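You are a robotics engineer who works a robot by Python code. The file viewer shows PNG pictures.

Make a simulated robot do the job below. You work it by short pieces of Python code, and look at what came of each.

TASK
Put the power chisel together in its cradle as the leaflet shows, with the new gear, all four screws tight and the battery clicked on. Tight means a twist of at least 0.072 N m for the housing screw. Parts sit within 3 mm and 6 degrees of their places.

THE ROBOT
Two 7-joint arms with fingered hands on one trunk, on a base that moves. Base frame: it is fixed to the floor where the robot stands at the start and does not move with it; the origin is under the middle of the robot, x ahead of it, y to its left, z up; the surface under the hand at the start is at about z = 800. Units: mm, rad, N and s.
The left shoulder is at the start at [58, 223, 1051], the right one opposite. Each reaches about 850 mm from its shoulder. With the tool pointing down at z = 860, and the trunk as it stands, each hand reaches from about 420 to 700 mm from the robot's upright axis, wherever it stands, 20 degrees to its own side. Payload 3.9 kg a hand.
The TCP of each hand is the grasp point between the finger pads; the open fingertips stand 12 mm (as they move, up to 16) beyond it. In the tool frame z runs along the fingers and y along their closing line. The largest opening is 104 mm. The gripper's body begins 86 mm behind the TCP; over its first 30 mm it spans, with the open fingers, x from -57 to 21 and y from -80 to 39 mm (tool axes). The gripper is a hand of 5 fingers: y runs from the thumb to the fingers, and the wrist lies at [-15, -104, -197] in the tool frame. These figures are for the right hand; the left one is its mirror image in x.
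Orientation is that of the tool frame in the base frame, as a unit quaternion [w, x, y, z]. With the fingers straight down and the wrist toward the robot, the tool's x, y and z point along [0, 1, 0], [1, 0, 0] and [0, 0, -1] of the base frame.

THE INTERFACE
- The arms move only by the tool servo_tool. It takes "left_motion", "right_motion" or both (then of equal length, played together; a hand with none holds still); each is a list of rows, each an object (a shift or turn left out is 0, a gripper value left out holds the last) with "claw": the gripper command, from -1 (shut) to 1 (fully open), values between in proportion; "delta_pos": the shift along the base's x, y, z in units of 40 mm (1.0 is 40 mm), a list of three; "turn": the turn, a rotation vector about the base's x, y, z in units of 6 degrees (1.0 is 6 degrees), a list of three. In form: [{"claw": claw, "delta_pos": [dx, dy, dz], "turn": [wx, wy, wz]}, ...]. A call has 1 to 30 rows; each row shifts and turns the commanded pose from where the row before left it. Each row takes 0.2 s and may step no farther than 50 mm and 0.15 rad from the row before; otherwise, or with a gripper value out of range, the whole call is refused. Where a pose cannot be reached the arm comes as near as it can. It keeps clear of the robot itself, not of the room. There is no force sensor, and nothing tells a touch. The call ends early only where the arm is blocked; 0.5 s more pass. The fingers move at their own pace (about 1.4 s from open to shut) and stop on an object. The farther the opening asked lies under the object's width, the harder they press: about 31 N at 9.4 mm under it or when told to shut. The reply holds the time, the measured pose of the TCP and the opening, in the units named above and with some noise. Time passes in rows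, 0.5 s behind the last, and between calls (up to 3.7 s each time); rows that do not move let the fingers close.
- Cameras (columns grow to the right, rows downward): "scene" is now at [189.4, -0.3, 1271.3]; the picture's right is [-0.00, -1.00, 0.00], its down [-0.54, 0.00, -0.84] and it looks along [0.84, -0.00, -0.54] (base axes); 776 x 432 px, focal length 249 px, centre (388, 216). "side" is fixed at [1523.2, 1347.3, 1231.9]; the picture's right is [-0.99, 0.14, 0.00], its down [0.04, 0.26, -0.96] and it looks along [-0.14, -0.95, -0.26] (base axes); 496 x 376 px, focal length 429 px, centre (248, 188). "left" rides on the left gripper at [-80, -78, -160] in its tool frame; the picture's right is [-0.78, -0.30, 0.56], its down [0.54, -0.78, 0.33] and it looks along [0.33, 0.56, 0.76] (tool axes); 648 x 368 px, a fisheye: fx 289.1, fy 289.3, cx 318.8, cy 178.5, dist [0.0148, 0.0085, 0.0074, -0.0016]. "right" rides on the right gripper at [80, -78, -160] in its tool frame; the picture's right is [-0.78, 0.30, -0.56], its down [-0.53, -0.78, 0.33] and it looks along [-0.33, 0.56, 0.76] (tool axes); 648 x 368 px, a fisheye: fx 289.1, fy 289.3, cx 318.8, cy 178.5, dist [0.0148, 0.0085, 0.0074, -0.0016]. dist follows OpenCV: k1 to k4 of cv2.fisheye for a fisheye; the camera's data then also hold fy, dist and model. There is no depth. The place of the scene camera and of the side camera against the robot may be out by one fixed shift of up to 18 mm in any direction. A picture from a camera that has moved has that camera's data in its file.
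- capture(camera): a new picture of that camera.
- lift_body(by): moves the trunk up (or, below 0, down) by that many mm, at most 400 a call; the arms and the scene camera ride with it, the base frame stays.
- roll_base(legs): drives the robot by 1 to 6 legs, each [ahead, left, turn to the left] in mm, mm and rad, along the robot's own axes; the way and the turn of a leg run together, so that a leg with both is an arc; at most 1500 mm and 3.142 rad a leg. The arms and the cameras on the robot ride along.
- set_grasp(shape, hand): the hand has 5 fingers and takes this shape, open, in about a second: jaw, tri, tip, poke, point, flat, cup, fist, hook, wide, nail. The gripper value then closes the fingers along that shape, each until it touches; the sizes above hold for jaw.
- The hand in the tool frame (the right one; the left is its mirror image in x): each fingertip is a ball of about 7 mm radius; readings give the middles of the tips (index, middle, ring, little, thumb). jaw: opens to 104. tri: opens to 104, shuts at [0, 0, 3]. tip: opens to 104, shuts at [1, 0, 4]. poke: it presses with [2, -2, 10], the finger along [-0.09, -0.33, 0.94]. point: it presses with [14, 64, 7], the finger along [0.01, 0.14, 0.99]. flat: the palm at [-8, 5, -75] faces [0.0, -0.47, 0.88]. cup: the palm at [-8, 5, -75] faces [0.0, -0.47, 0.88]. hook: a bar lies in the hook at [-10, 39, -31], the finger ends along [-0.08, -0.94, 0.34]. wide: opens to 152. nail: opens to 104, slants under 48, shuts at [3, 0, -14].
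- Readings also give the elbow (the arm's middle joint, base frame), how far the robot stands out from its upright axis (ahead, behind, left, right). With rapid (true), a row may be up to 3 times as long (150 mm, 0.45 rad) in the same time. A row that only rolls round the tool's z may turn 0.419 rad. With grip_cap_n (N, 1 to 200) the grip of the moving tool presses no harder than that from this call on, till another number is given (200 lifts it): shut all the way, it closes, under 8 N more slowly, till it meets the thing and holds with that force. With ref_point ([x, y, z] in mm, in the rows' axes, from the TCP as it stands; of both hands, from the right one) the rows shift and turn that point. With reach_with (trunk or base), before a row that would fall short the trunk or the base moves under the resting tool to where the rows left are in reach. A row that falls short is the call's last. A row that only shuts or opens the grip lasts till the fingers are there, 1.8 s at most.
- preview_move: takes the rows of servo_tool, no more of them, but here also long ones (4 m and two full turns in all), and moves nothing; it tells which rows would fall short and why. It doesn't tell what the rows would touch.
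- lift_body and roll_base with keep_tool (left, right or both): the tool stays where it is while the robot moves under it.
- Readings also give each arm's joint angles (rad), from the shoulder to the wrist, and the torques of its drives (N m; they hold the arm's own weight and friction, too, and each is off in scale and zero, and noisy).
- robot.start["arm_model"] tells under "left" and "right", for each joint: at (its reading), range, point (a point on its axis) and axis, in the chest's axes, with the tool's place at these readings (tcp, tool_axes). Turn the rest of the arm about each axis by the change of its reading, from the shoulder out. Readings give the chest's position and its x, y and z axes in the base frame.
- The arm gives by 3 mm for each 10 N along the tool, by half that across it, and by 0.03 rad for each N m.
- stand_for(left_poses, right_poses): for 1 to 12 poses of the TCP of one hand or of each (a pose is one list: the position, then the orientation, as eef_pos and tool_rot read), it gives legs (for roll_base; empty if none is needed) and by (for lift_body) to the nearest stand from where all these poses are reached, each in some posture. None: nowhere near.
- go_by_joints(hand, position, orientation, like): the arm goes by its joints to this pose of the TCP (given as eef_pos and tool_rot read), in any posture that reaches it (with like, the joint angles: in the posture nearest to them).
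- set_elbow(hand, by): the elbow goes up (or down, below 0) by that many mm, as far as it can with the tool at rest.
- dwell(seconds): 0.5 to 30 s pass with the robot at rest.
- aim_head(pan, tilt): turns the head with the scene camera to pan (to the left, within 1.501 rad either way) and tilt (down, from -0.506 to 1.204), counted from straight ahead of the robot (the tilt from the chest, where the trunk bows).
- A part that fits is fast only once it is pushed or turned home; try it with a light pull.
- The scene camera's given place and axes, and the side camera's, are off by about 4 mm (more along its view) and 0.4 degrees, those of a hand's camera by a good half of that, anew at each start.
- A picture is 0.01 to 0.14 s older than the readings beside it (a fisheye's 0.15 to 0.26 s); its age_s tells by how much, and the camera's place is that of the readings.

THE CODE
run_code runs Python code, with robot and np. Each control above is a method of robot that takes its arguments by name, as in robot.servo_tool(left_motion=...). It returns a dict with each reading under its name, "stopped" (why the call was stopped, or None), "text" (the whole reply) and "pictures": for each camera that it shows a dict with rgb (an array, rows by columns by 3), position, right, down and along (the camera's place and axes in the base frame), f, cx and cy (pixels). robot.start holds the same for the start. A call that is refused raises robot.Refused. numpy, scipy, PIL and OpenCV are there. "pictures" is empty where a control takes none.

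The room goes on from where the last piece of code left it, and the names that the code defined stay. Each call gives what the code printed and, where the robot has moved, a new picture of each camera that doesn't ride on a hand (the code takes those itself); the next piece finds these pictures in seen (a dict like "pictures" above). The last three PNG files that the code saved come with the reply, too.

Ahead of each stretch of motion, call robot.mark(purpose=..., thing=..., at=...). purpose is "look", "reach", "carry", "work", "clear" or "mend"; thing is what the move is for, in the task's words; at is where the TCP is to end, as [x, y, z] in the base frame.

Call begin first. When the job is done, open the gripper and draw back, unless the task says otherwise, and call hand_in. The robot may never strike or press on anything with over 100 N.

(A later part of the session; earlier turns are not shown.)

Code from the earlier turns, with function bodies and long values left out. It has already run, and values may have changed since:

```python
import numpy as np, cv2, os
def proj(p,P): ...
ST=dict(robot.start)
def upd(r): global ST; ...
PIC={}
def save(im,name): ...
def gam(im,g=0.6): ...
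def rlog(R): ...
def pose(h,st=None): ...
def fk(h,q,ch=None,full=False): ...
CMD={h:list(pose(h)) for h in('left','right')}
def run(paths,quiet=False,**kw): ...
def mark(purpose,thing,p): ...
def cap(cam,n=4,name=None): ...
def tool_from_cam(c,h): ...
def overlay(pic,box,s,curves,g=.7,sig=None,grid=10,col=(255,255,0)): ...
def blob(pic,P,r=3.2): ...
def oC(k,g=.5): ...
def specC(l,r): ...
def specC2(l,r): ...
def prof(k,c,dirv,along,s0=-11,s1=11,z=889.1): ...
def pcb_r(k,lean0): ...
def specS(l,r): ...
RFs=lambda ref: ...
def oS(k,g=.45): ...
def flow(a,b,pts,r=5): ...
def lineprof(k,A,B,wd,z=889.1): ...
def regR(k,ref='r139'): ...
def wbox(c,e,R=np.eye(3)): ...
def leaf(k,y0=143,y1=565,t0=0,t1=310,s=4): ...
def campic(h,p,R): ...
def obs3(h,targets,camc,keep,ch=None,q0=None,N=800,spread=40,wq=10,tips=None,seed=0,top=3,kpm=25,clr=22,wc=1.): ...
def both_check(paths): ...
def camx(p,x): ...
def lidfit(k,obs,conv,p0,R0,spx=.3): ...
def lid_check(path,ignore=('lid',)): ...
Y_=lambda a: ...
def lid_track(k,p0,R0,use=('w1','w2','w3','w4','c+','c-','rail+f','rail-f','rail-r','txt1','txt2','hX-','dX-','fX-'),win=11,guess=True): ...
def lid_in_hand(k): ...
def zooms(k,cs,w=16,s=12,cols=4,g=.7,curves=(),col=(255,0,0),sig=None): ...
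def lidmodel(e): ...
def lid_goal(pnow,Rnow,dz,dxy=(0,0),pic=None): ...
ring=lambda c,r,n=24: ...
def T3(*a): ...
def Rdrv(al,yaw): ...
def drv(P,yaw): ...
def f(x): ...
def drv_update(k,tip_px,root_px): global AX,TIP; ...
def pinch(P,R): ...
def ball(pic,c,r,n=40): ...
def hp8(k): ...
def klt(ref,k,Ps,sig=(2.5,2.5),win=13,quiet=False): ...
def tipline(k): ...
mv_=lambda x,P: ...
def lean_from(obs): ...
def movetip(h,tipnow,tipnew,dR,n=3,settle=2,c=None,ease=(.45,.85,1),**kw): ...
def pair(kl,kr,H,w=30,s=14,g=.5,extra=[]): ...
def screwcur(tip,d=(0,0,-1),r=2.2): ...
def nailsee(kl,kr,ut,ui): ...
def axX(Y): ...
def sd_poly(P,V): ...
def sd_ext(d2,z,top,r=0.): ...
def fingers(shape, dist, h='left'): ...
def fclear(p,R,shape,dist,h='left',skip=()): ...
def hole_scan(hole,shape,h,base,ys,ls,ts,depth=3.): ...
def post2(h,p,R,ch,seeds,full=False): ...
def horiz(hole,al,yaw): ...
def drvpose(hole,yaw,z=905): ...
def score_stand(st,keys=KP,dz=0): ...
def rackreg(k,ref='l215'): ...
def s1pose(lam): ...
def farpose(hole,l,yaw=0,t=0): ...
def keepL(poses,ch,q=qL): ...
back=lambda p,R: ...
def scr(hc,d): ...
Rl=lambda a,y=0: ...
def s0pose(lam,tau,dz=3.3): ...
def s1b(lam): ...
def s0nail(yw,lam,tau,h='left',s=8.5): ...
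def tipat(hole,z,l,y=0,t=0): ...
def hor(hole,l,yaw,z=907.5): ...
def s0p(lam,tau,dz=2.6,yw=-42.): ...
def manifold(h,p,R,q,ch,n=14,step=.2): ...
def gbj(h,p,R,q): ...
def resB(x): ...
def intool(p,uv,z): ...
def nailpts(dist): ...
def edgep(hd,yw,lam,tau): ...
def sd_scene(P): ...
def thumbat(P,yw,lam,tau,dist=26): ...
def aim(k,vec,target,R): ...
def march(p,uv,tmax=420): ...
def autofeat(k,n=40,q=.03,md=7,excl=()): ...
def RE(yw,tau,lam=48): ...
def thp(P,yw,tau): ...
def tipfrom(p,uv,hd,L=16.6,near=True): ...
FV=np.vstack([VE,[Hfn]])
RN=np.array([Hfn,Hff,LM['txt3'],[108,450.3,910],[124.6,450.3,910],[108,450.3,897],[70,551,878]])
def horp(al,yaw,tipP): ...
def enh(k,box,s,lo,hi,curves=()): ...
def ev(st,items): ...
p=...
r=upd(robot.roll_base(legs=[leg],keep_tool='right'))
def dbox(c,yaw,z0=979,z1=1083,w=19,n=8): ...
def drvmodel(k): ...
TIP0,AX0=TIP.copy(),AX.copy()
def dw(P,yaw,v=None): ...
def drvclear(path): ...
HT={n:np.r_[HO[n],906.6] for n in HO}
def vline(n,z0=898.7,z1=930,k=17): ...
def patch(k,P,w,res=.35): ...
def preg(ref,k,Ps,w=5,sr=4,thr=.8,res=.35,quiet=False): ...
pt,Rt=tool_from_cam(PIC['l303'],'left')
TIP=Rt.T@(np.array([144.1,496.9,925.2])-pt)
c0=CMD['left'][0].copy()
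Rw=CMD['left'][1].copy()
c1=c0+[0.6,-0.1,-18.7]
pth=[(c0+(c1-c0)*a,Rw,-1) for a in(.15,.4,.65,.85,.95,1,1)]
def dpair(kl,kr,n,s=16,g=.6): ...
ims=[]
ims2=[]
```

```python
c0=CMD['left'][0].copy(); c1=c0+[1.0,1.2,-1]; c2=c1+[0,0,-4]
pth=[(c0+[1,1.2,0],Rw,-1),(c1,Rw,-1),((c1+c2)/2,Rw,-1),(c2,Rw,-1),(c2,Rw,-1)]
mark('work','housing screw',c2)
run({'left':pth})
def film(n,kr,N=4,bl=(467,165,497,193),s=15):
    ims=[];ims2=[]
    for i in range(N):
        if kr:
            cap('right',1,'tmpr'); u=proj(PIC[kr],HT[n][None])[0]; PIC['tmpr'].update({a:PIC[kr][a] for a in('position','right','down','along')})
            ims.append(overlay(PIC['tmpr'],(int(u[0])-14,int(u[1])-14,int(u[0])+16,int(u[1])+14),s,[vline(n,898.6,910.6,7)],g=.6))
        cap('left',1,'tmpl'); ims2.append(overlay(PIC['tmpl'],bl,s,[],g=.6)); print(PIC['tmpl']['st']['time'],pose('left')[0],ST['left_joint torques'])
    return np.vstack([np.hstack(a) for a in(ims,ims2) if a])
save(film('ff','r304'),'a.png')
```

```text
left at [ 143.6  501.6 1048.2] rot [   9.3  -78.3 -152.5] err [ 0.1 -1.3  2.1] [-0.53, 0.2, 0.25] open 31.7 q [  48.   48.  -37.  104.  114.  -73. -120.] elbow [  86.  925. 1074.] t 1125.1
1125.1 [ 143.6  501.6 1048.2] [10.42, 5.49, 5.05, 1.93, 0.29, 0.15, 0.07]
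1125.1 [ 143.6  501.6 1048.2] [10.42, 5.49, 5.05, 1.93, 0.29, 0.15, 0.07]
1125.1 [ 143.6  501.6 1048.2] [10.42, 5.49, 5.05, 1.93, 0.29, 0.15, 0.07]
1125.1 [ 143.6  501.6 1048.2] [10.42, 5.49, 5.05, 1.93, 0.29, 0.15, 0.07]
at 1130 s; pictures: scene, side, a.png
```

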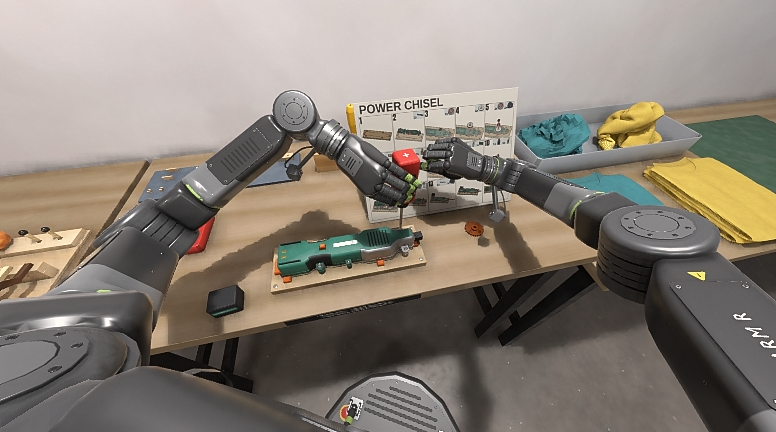

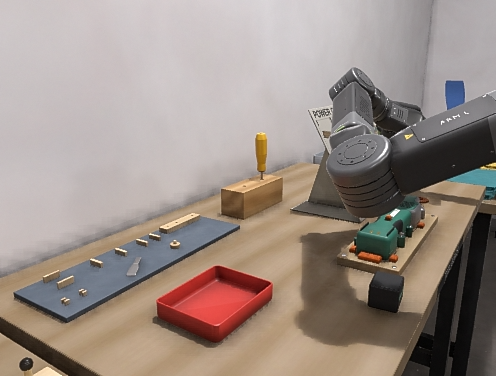

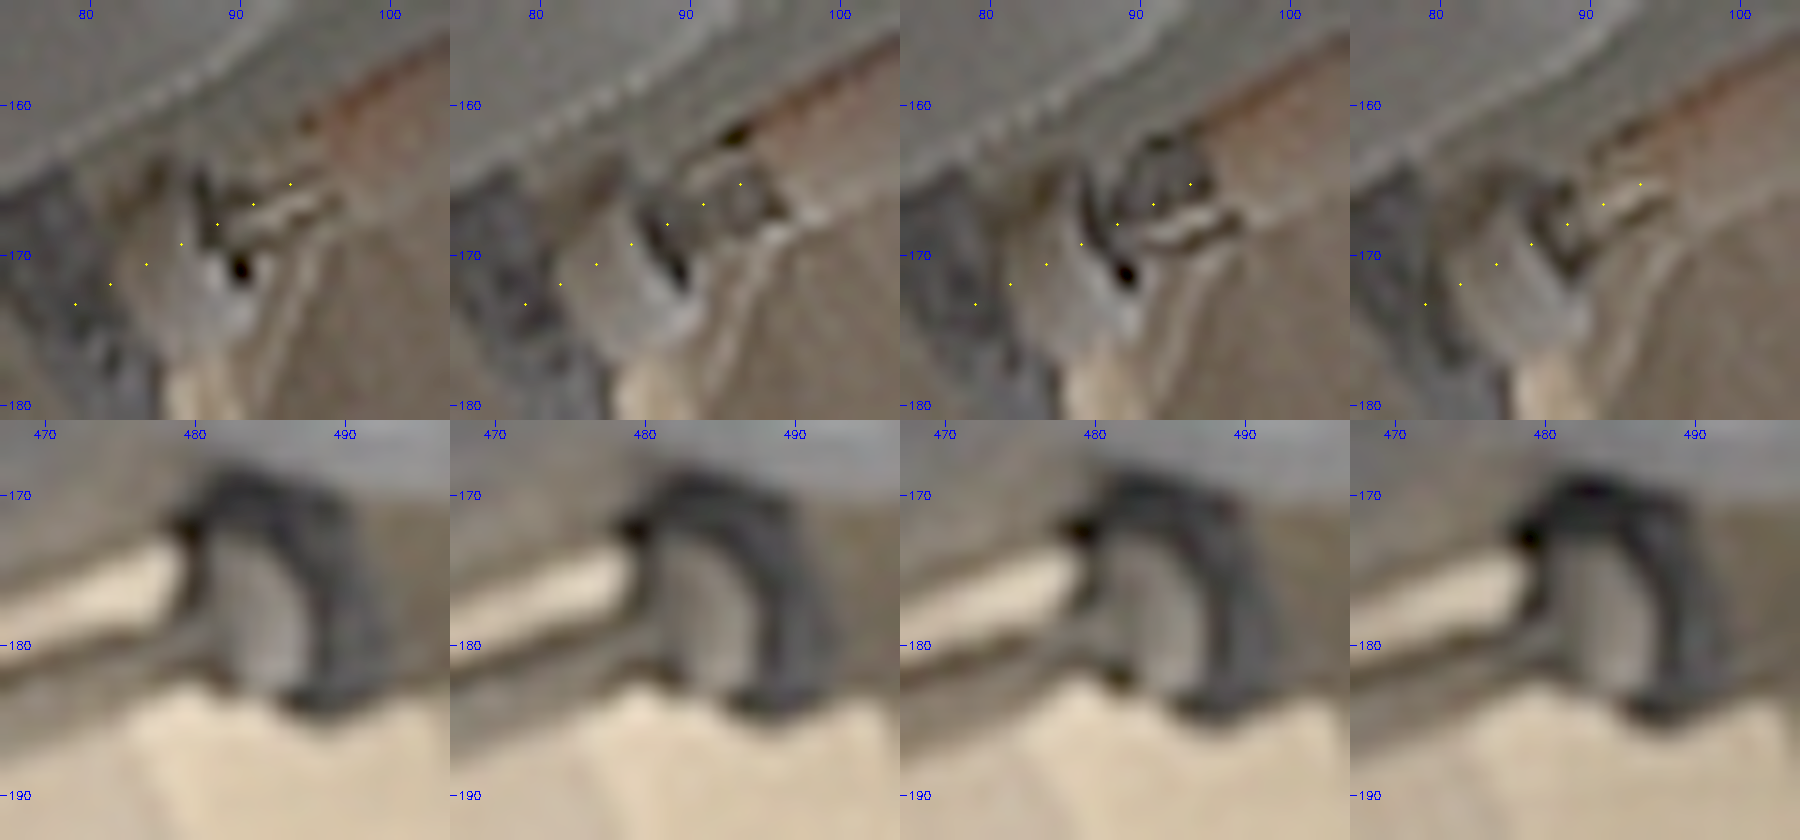

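```python
c0=CMD['left'][0].copy(); c1=c0+[0,0,-3]
pth=[(c0+(c1-c0)*a,Rw,-1) for a in np.linspace(0.1,1,10)]
run({'left':pth})
save(film('ff','r304'),'a.png')
```

```text
left at [ 141.5  502.5 1046.6] rot [   9.3  -78.3 -152.5] err [-2.  -0.3  3.5] [-0.53, 0.2, 0.25] open 31.8 q [  48.   48.  -37.  104.  114.  -73. -120.] elbow [  87.  922. 1070.] t 1136.3
1136.3 [ 141.5  502.5 1046.6] [11.06, 4.75, 4.82, 1.84, 0.11, 0.07, 0.08]
1136.3 [ 141.5  502.5 1046.6] [11.06, 4.75, 4.82, 1.84, 0.11, 0.07, 0.08]
1136.3 [ 141.5  502.5 1046.6] [11.06, 4.75, 4.82, 1.84, 0.11, 0.07, 0.08]
1136.3 [ 141.5  502.5 1046.6] [11.06, 4.75, 4.82, 1.84, 0.11, 0.07, 0.08]
at 1141 s; pictures: scene, side, a.png
```

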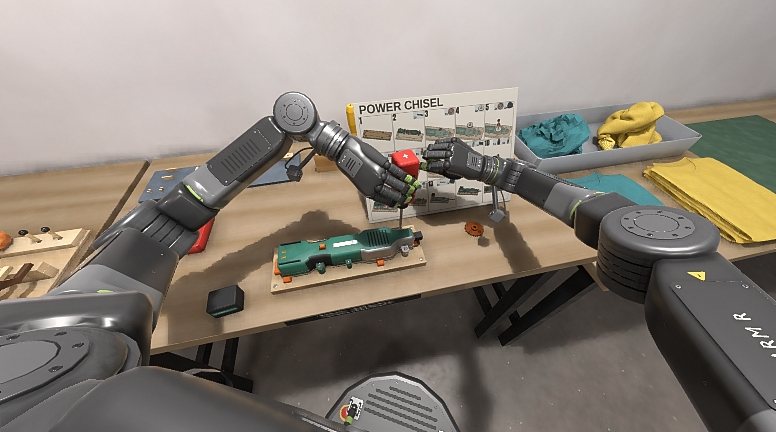

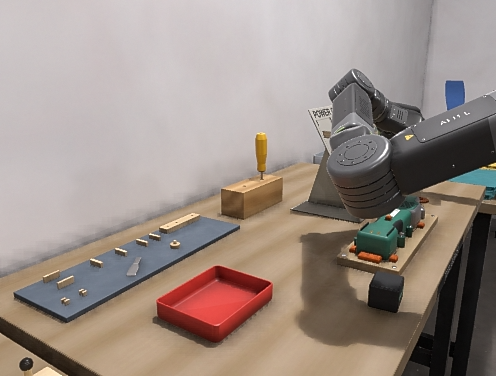

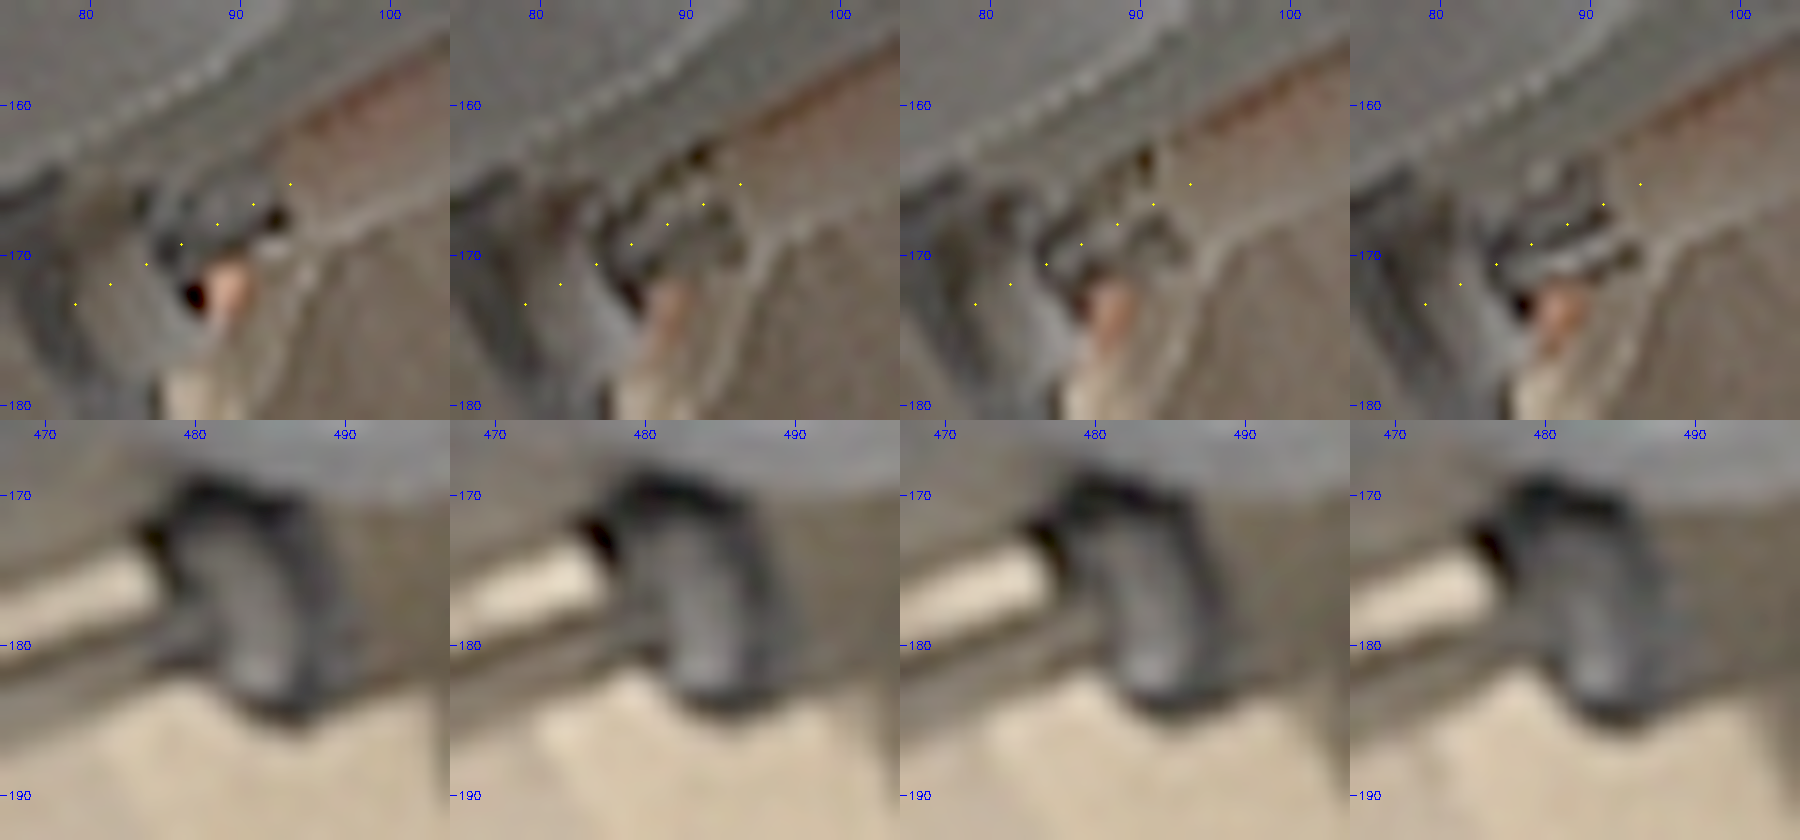

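```python
c0=CMD['left'][0].copy(); c1=c0+[0,0,-2.5]
pth=[(c0+(c1-c0)*a,Rw,-1) for a in np.linspace(0.1,1,10)]
run({'left':pth})
save(film('ff','r304'),'a.png')
```

```text
left at [ 143.1  503.  1045.7] rot [   9.7  -78.4 -152.5] err [-0.4  0.1  5.1] [-0.52, -0.07, 0.28] open 31.6 q [  48.   48.  -37.  104.  114.  -73. -120.] elbow [  86.  922. 1071.] t 1145.6
1145.6 [ 143.1  503.  1045.7] [10.34, 4.88, 4.55, 1.35, -0.09, 0.06, 0.05]
1145.6 [ 143.1  503.  1045.7] [10.34, 4.88, 4.55, 1.35, -0.09, 0.06, 0.05]
1145.6 [ 143.1  503.  1045.7] [10.34, 4.88, 4.55, 1.35, -0.09, 0.06, 0.05]
1145.6 [ 143.1  503.  1045.7] [10.34, 4.88, 4.55, 1.35, -0.09, 0.06, 0.05]
at 1151 s; pictures: scene, side, a.png
```

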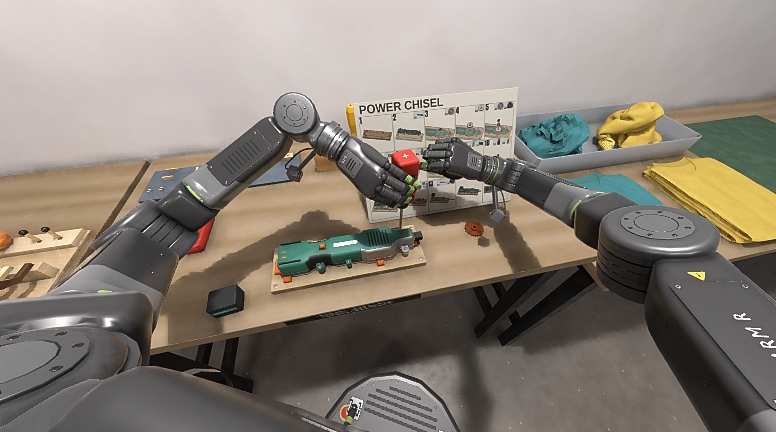

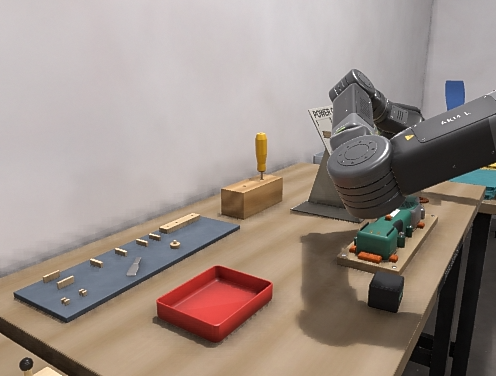

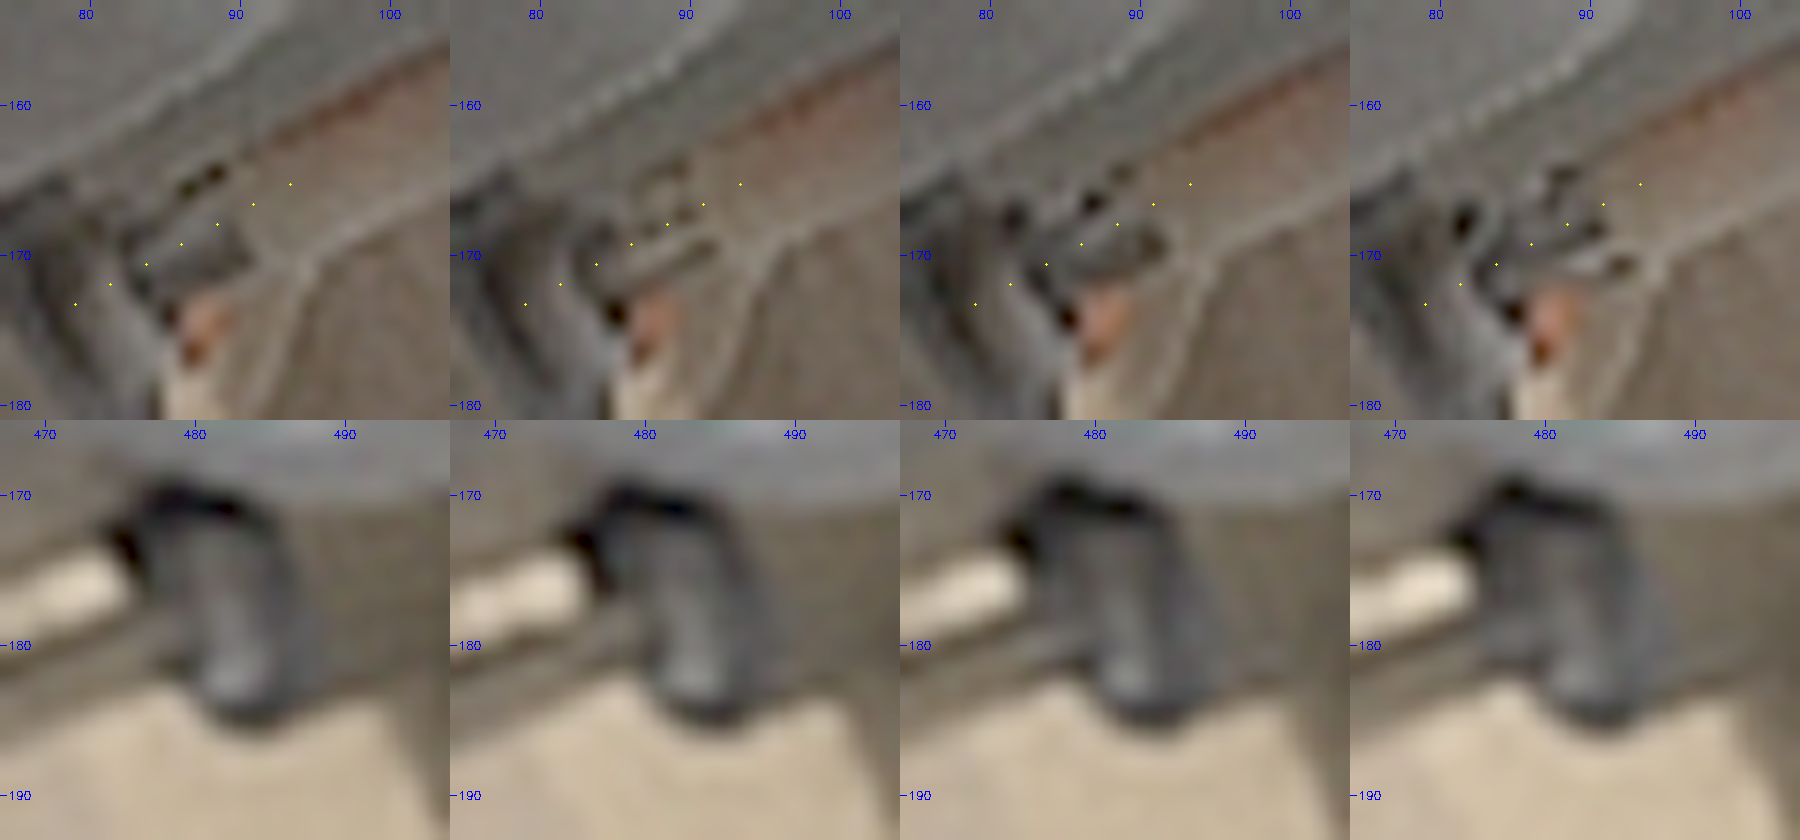

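```python
fr=[]
for i in range(12):
    cap('right',1,'tmpr'); PIC['tmpr'].update({a:PIC['r304'][a] for a in('position','right','down','along')})
    fr.append(overlay(PIC['tmpr'],(72,158,100,184),15,[vline('ff',898.6,910.6,7)],g=.6))
save(np.vstack([np.hstack(fr[i:i+4]) for i in(0,4,8)]),'a.png')
```

```text
at 1159 s; pictures: a.png
```

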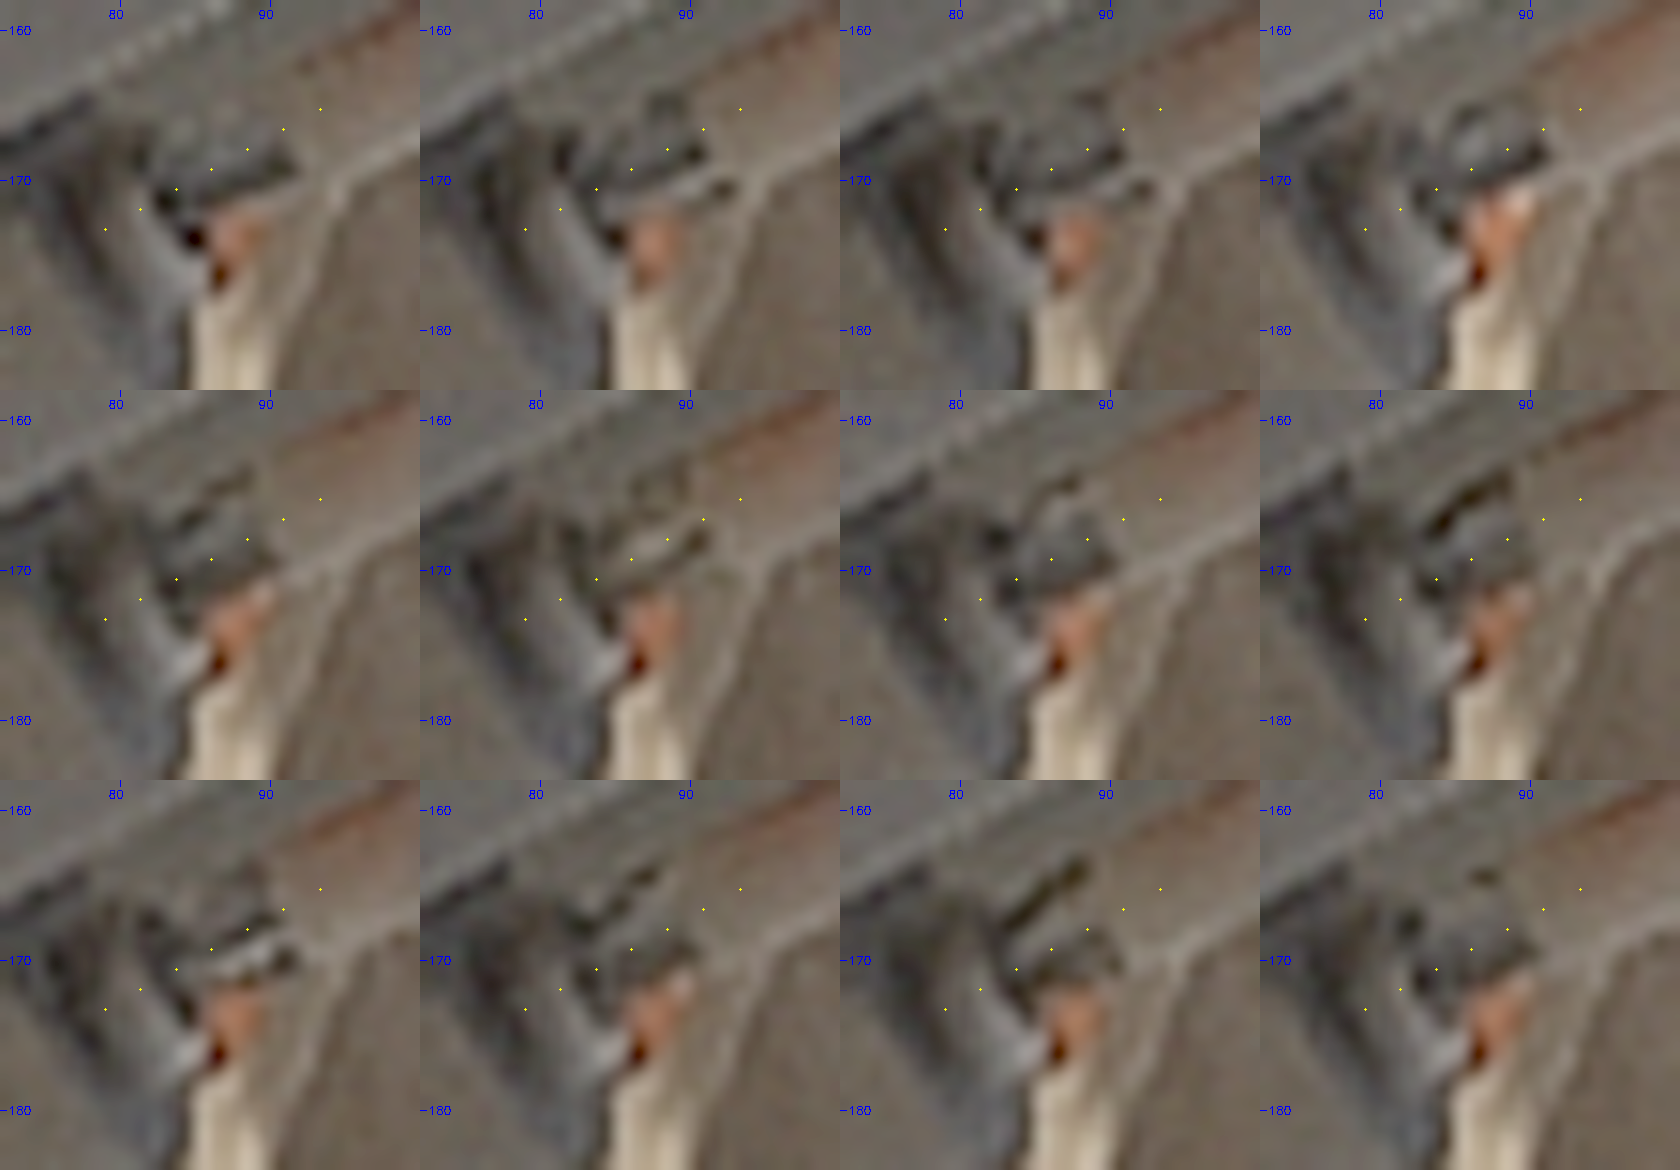

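```python
def Jtip(q,tv,ch=None):
    p0,R0_=fk('left',q,ch)[:2]; J=[]
    for i in range(7):
        d=np.zeros(7); d[i]=1e-4; p1,R1=fk('left',q+d,ch)[:2]
        J.append(np.r_[((p1+R1@tv)-(p0+R0_@tv))/1e-4/1000, rlog(R1@R0_.T)/1e-4])
    return np.array(J)
def force(st0,st1=None,tv=None):
    st1=st1 or ST; q=np.array(st1['left_joint angles']); J=Jtip(q,TIP if tv is None else tv); dt=np.array(st1['left_joint torques'])-np.array(st0['left_joint torques'])
    w=np.array([1,1,1.2,1.5,4,4,6.]); F=np.linalg.lstsq(J[:,:3]*w[:,None],-dt*w,rcond=None)[0]
    return F.round(1),(-dt-J[:,:3]@F).round(2),(-dt/J[:,2]).round(0)
print(PIC['l303']['st']['left_joint torques'],PIC['l304']['st']['left_joint torques'],ST['left_joint torques'])
print(Jtip(np.array(ST['left_joint angles']),TIP).round(3))
print(force(PIC['l303']['st'])); print(force(PIC['l303']['st'],PIC['l304']['st']))
```

```text
[14.69, 4.47, 7.47, 2.56, 1.21, 1.02, -0.05] [14.2, 4.5, 7.64, 2.87, 1.22, 1.03, -0.1] [10.34, 4.88, 4.55, 1.35, -0.09, 0.06, 0.05]
[[ 0.3 -0.1  0.4 -0.5 -0.9  0. ]
 [ 0.3  0.4 -0.1  0.6 -0.3  0.7]
 [ 0.3 -0.1  0.4 -0.8 -0.4  0.5]
 [-0.3 -0.1  0.1 -0.2 -0.5 -0.8]
 [-0.3 -0.1  0.1 -0.4  0.9 -0.4]
 [ 0.1 -0.2  0.1 -0.7 -0.   0.7]
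 [-0.1  0.1 -0.   0.5  0.7  0.5]]
(array([-0.6,  0.8,  9.6]), array([ 0.5,  0.2, -0.4, -0.1,  0. ,  0. ,  0. ]), array([10.,  6.,  8.,  9., 11.,  8.,  4.]))
(array([0.1, 0.3, 0.2]), array([ 0.4, -0.1, -0.2, -0.3,  0. ,  0. ,  0. ]), array([ 1.,  0., -0., -3., -0., -0., -2.]))
at 1159 s; pictures: none, as the robot has not moved
```

```python
c0=CMD['left'][0].copy(); c1=c0+[0,0,-5]
pth=[(c0+(c1-c0)*a,Rw,-1) for a in(.25,.5,.75,1,1)]
run({'left':pth})
print(force(PIC['l303']['st']))
fr=[]
for i in range(7):
    cap('right',1,'tmpr'); PIC['tmpr'].update({a:PIC['r304'][a] for a in('position','right','down','along')})
    fr.append(overlay(PIC['tmpr'],(72,158,100,184),15,[vline('ff',898.6,910.6,7)],g=.6))
cap('left',1,'l305'); fr.append(overlay(PIC['l305'],(465,165,493,191),15,[],g=.6))
save(np.vstack([np.hstack(fr[i:i+4]) for i in(0,4)]),'a.png')
save(overlay(PIC['l305'],(350,160,510,240),10,[drvmodel('l305')],g=.7),'b.png')
```

```text
left at [ 142.2  500.7 1042.2] rot [   9.8  -78.5 -152.3] err [-1.3 -2.1  6.6] [-0.69, -0.07, 0.43] open 31.6 q [  47.   48.  -37.  104.  114.  -73. -121.] elbow [  85.  921. 1068.] t 1162.8
(array([-0.5,  0.7, 16.8]), array([ 0.2,  0.3, -0.3,  0. , -0. ,  0.1,  0.1]), array([17., 11., 16., 18., 18., 16., 10.]))
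at 1168 s; pictures: scene, side, a.png, b.png
```

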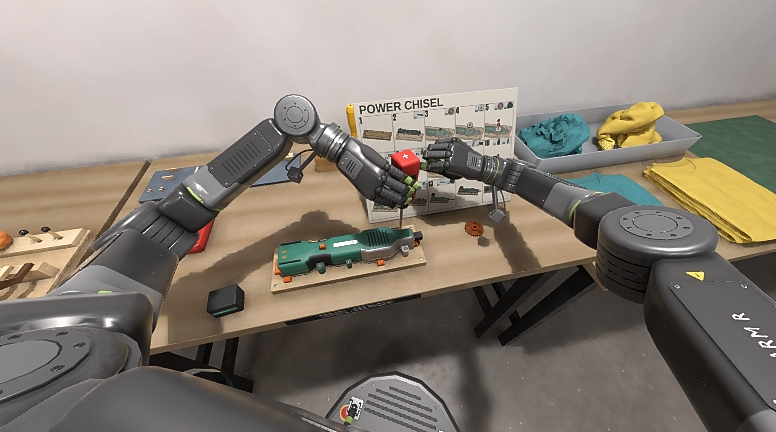

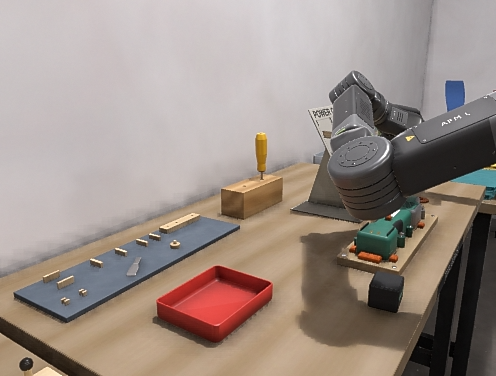

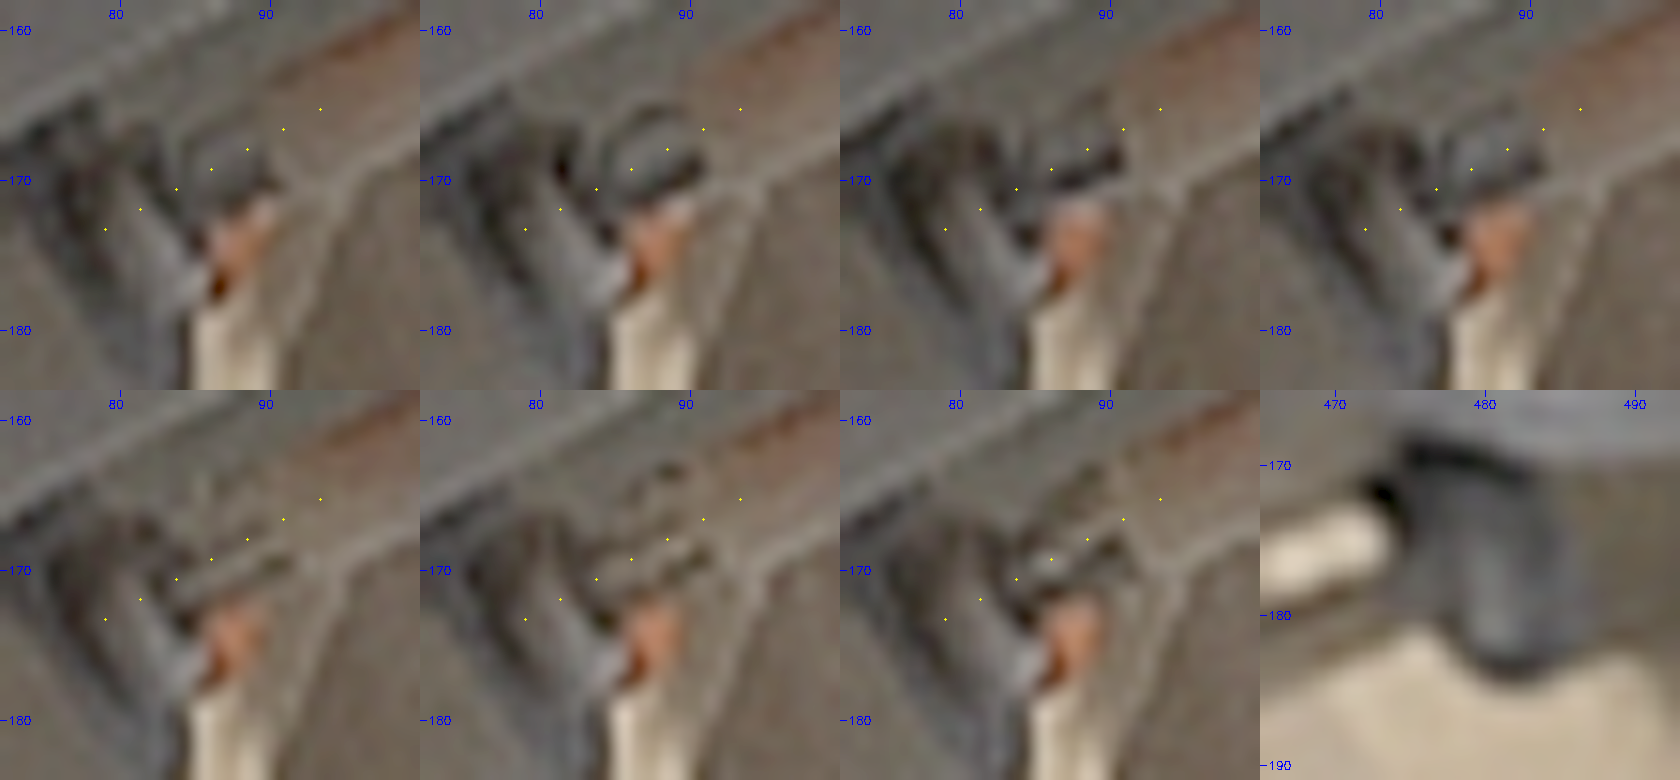

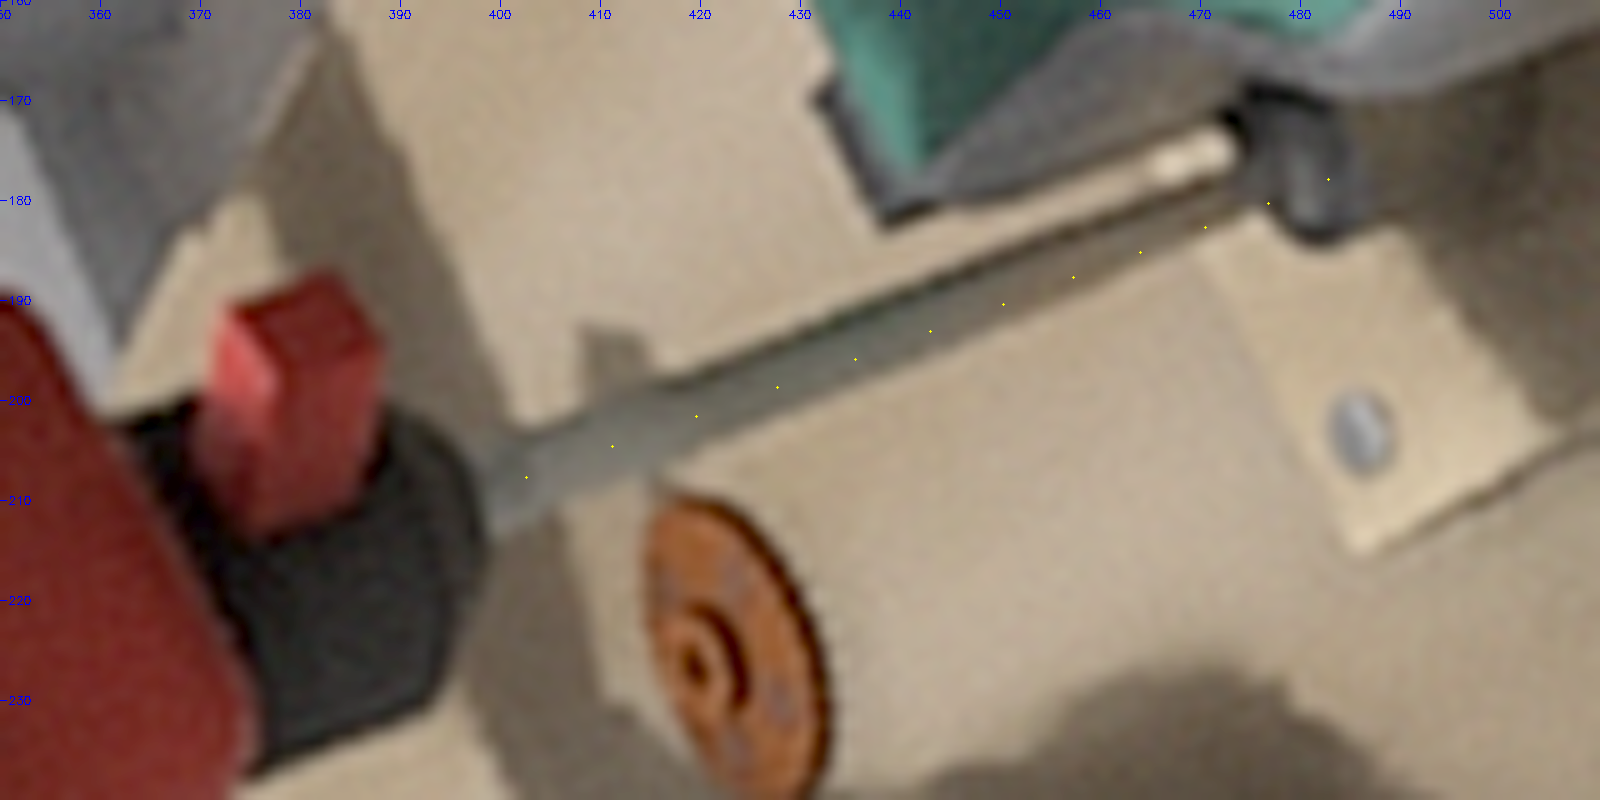

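```python
cap('left',3,'l306')
save(np.hstack([overlay(PIC[k],(335,178,405,262),7,[],g=.6) for k in('l303','tmpl','l305','l306')]),'a.png')
def track(k0,k1,pts,w=7):
    a=PIC[k0]['rgb'].astype(np.float32); b=PIC[k1]['rgb'].astype(np.float32); out=[]
    for u,v in pts:
        t=a[v-w:v+w+1,u-w:u+w+1]; r=cv2.matchTemplate(b[v-w-10:v+w+11,u-w-10:u+w+11],t,cv2.TM_CCOEFF_NORMED)
        r2=cv2.resize(r,None,fx=10,fy=10,interpolation=cv2.INTER_CUBIC); _,m,_,l=cv2.minMaxLoc(r2); out.append((round((l[0]+.5)/10-10.5,1),round((l[1]+.5)/10-10.5,1),round(m,2)))
    return out
pts=[(386,197),(380,212),(356,192),(378,236),(367,254),(130,277)]
for k in('l304','tmpl','l305','l306'): print(k,track('l303',k,pts))
```

```text
l304 [(-0.4, 0.7, 0.96), (-0.3, 0.7, 1.0), (-0.3, 0.6, 0.99), (-0.3, 0.8, 0.91), (-0.6, 0.3, 0.97), (-0.1, -0.1, 1.0)]
tmpl [(-2.2, -0.6, 0.93), (-1.4, -0.2, 0.99), (-2.2, 0.6, 0.99), (-0.7, 0.4, 0.92), (-0.6, 0.6, 0.96), (-0.1, -0.1, 0.99)]
l305 [(-6.7, -2.8, 0.96), (-5.5, -1.4, 0.99), (-6.2, -0.1, 0.91), (-4.2, 0.6, 0.91), (-2.8, 1.4, 0.97), (-0.1, -0.1, 0.99)]
l306 [(-7.8, -2.7, 0.97), (-6.3, -1.4, 0.99), (-7.0, 0.4, 0.91), (-4.5, 0.7, 0.9), (-3.5, 1.9, 0.96), (-0.1, -0.1, 0.99)]
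at 1171 s; pictures: a.png
```

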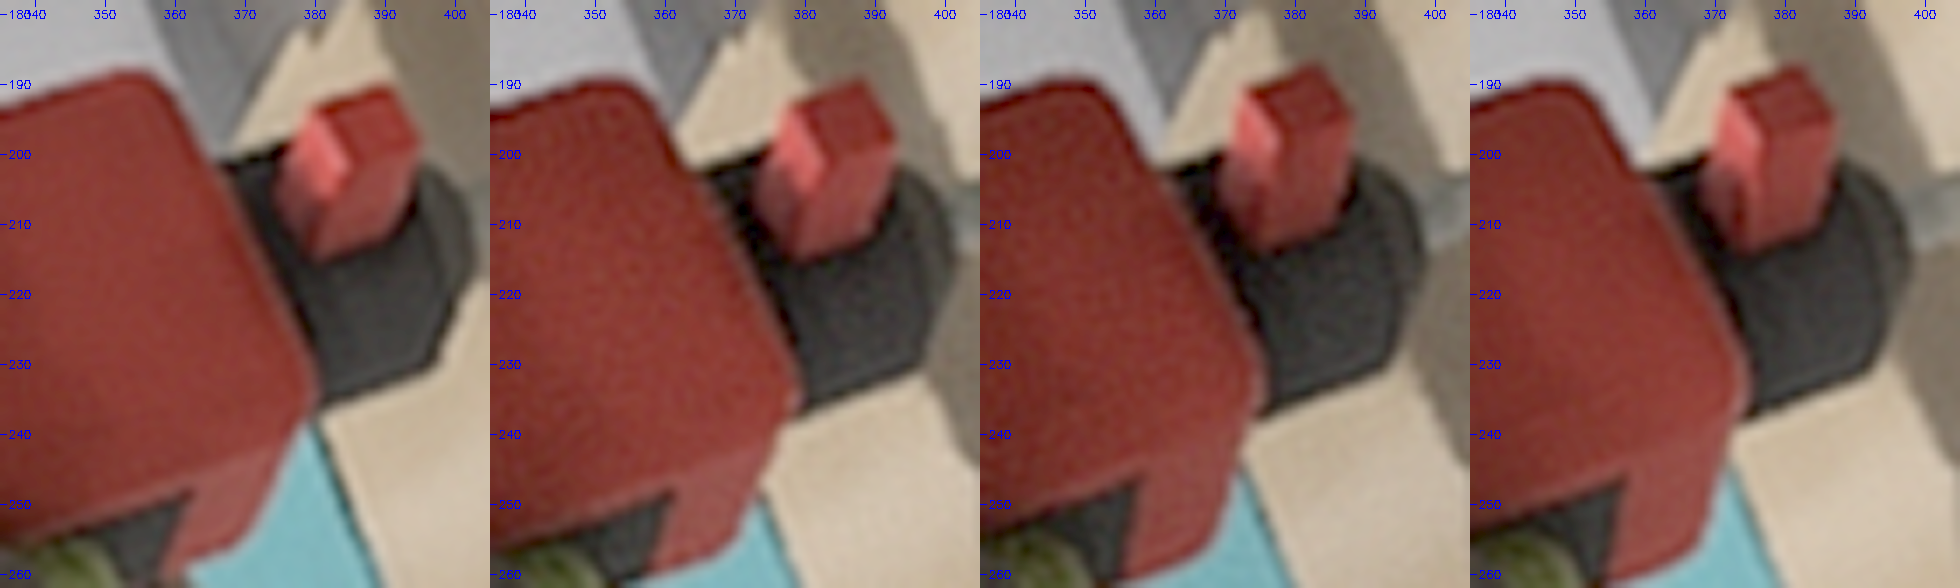

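```python
FR=[]
for i in range(20):
    r=robot.capture(camera='right'); p=r['pictures']['right']
    FR.append((r['time']-p['age_s'],p['rgb'][150:190,66:110].copy()))
print(np.round([f[0] for f in FR],2))
upd(r); print(force(PIC['l303']['st']),pose('left')[0],CMD['left'][0])
c0=CMD['left'][0].copy(); c1=c0+[0,0,18]
pth=[(c0+(c1-c0)*a,Rw,-1) for a in(.2,.45,.7,.9,1,1)]
mark('clear','housing screw',c1)
run({'left':pth})
ims=[gam(cv2.resize(f[1][10:32,8:32],None,fx=14,fy=14,interpolation=cv2.INTER_CUBIC),.6) for f in FR]
save(np.vstack([np.hstack(ims[i:i+5]) for i in(0,5,10,15)]),'a.png')
cap('left',4,'l307'); cap('right',4,'r307'); klt('r303','r307',RN); klt('l304','l307',FV)
save(dpair('l307','r307','ff'),'b.png')
print(track('l303','l307',pts))
```

```text
Traceback (most recent call last):
  File "code655", line 4, in <module>
    FR.append((r['time']-p['age_s'],p['rgb'][150:190,66:110].copy()))
               ~^^^^^^^^
KeyError: 'time'
at 1173 s; pictures: none, as the robot has not moved
```

```python
print(r.keys(), r['text'][:300], {k:v for k,v in p.items() if k!='rgb'})
```

```text
dict_keys(['stopped', 'text', 'taken', 'pictures']) taken {'position': array([855.6, 303.7, 974.3]), 'right': array([-0.2, -0.5,  0.8]), 'down': array([ 0.4, -0.8, -0.4]), 'along': array([0.9, 0.2, 0.4]), 'f': 289.1, 'cx': 318.8, 'cy': 178.5, 'fy': 289.3, 'dist': array([ 0.,  0.,  0., -0.]), 'model': 'fisheye', 'age_s': 0.237}
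at 1173 s; pictures: none, as the robot has not moved
```

```python
print(r['taken'])
FR=[]
for i in range(15):
    r=robot.capture(camera='right'); p=r['pictures']['right']
    FR.append((p['age_s'],p['rgb'][150:190,66:110].copy()))
c0=CMD['left'][0].copy(); c1=c0+[0,0,18]
pth=[(c0+(c1-c0)*a,Rw,-1) for a in(.2,.45,.7,.9,1,1)]
mark('clear','housing screw',c1)
run({'left':pth})
ims=[gam(cv2.resize(f[1][10:32,8:32],None,fx=15,fy=15,interpolation=cv2.INTER_CUBIC),.6) for f in FR]
save(np.vstack([np.hstack(ims[i:i+5]) for i in(0,5,10)]),'a.png')
cap('left',4,'l307'); cap('right',4,'r307'); klt('r303','r307',RN); klt('l304','l307',FV)
save(dpair('l307','r307','ff'),'b.png')
print(track('l303','l307',pts),force(PIC['l303']['st']))
```

```text
left at [ 143.7  502.6 1055.1] rot [   9.8  -77.7 -153. ] err [ 0.2 -0.2  1.5] [0.05, -0.16, 0.19] open 31.1 q [  50.   48.  -38.  104.  115.  -74. -119.] elbow [  90.  920. 1078.] t 1184.4
klt r307 6 of 7 med 0.07 [-0.7 -2.   1.  -2.1  0.4  2.4] sd [0.3 0.7 0.6]
klt l307 16 of 16 med 0.08 [ 1.4  0.5 -0.2  1.1  0.  -0.9] sd [0.5 0.5 0.7]
[(-8.7, -4.2, 0.98), (-7.5, -2.7, 0.97), (-7.8, -0.3, 0.92), (-5.8, 0.6, 0.96), (-3.2, 1.6, 0.96), (-0.1, -0.1, 0.99)] (array([0.3, 0.5, 0.4]), array([ 0.4, -0.2, -0.2, -0.6,  0. ,  0. ,  0. ]), array([ 1., -1., -0., -6., -0., -0., -1.]))
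at 1190 s; pictures: scene, side, a.png, b.png
```

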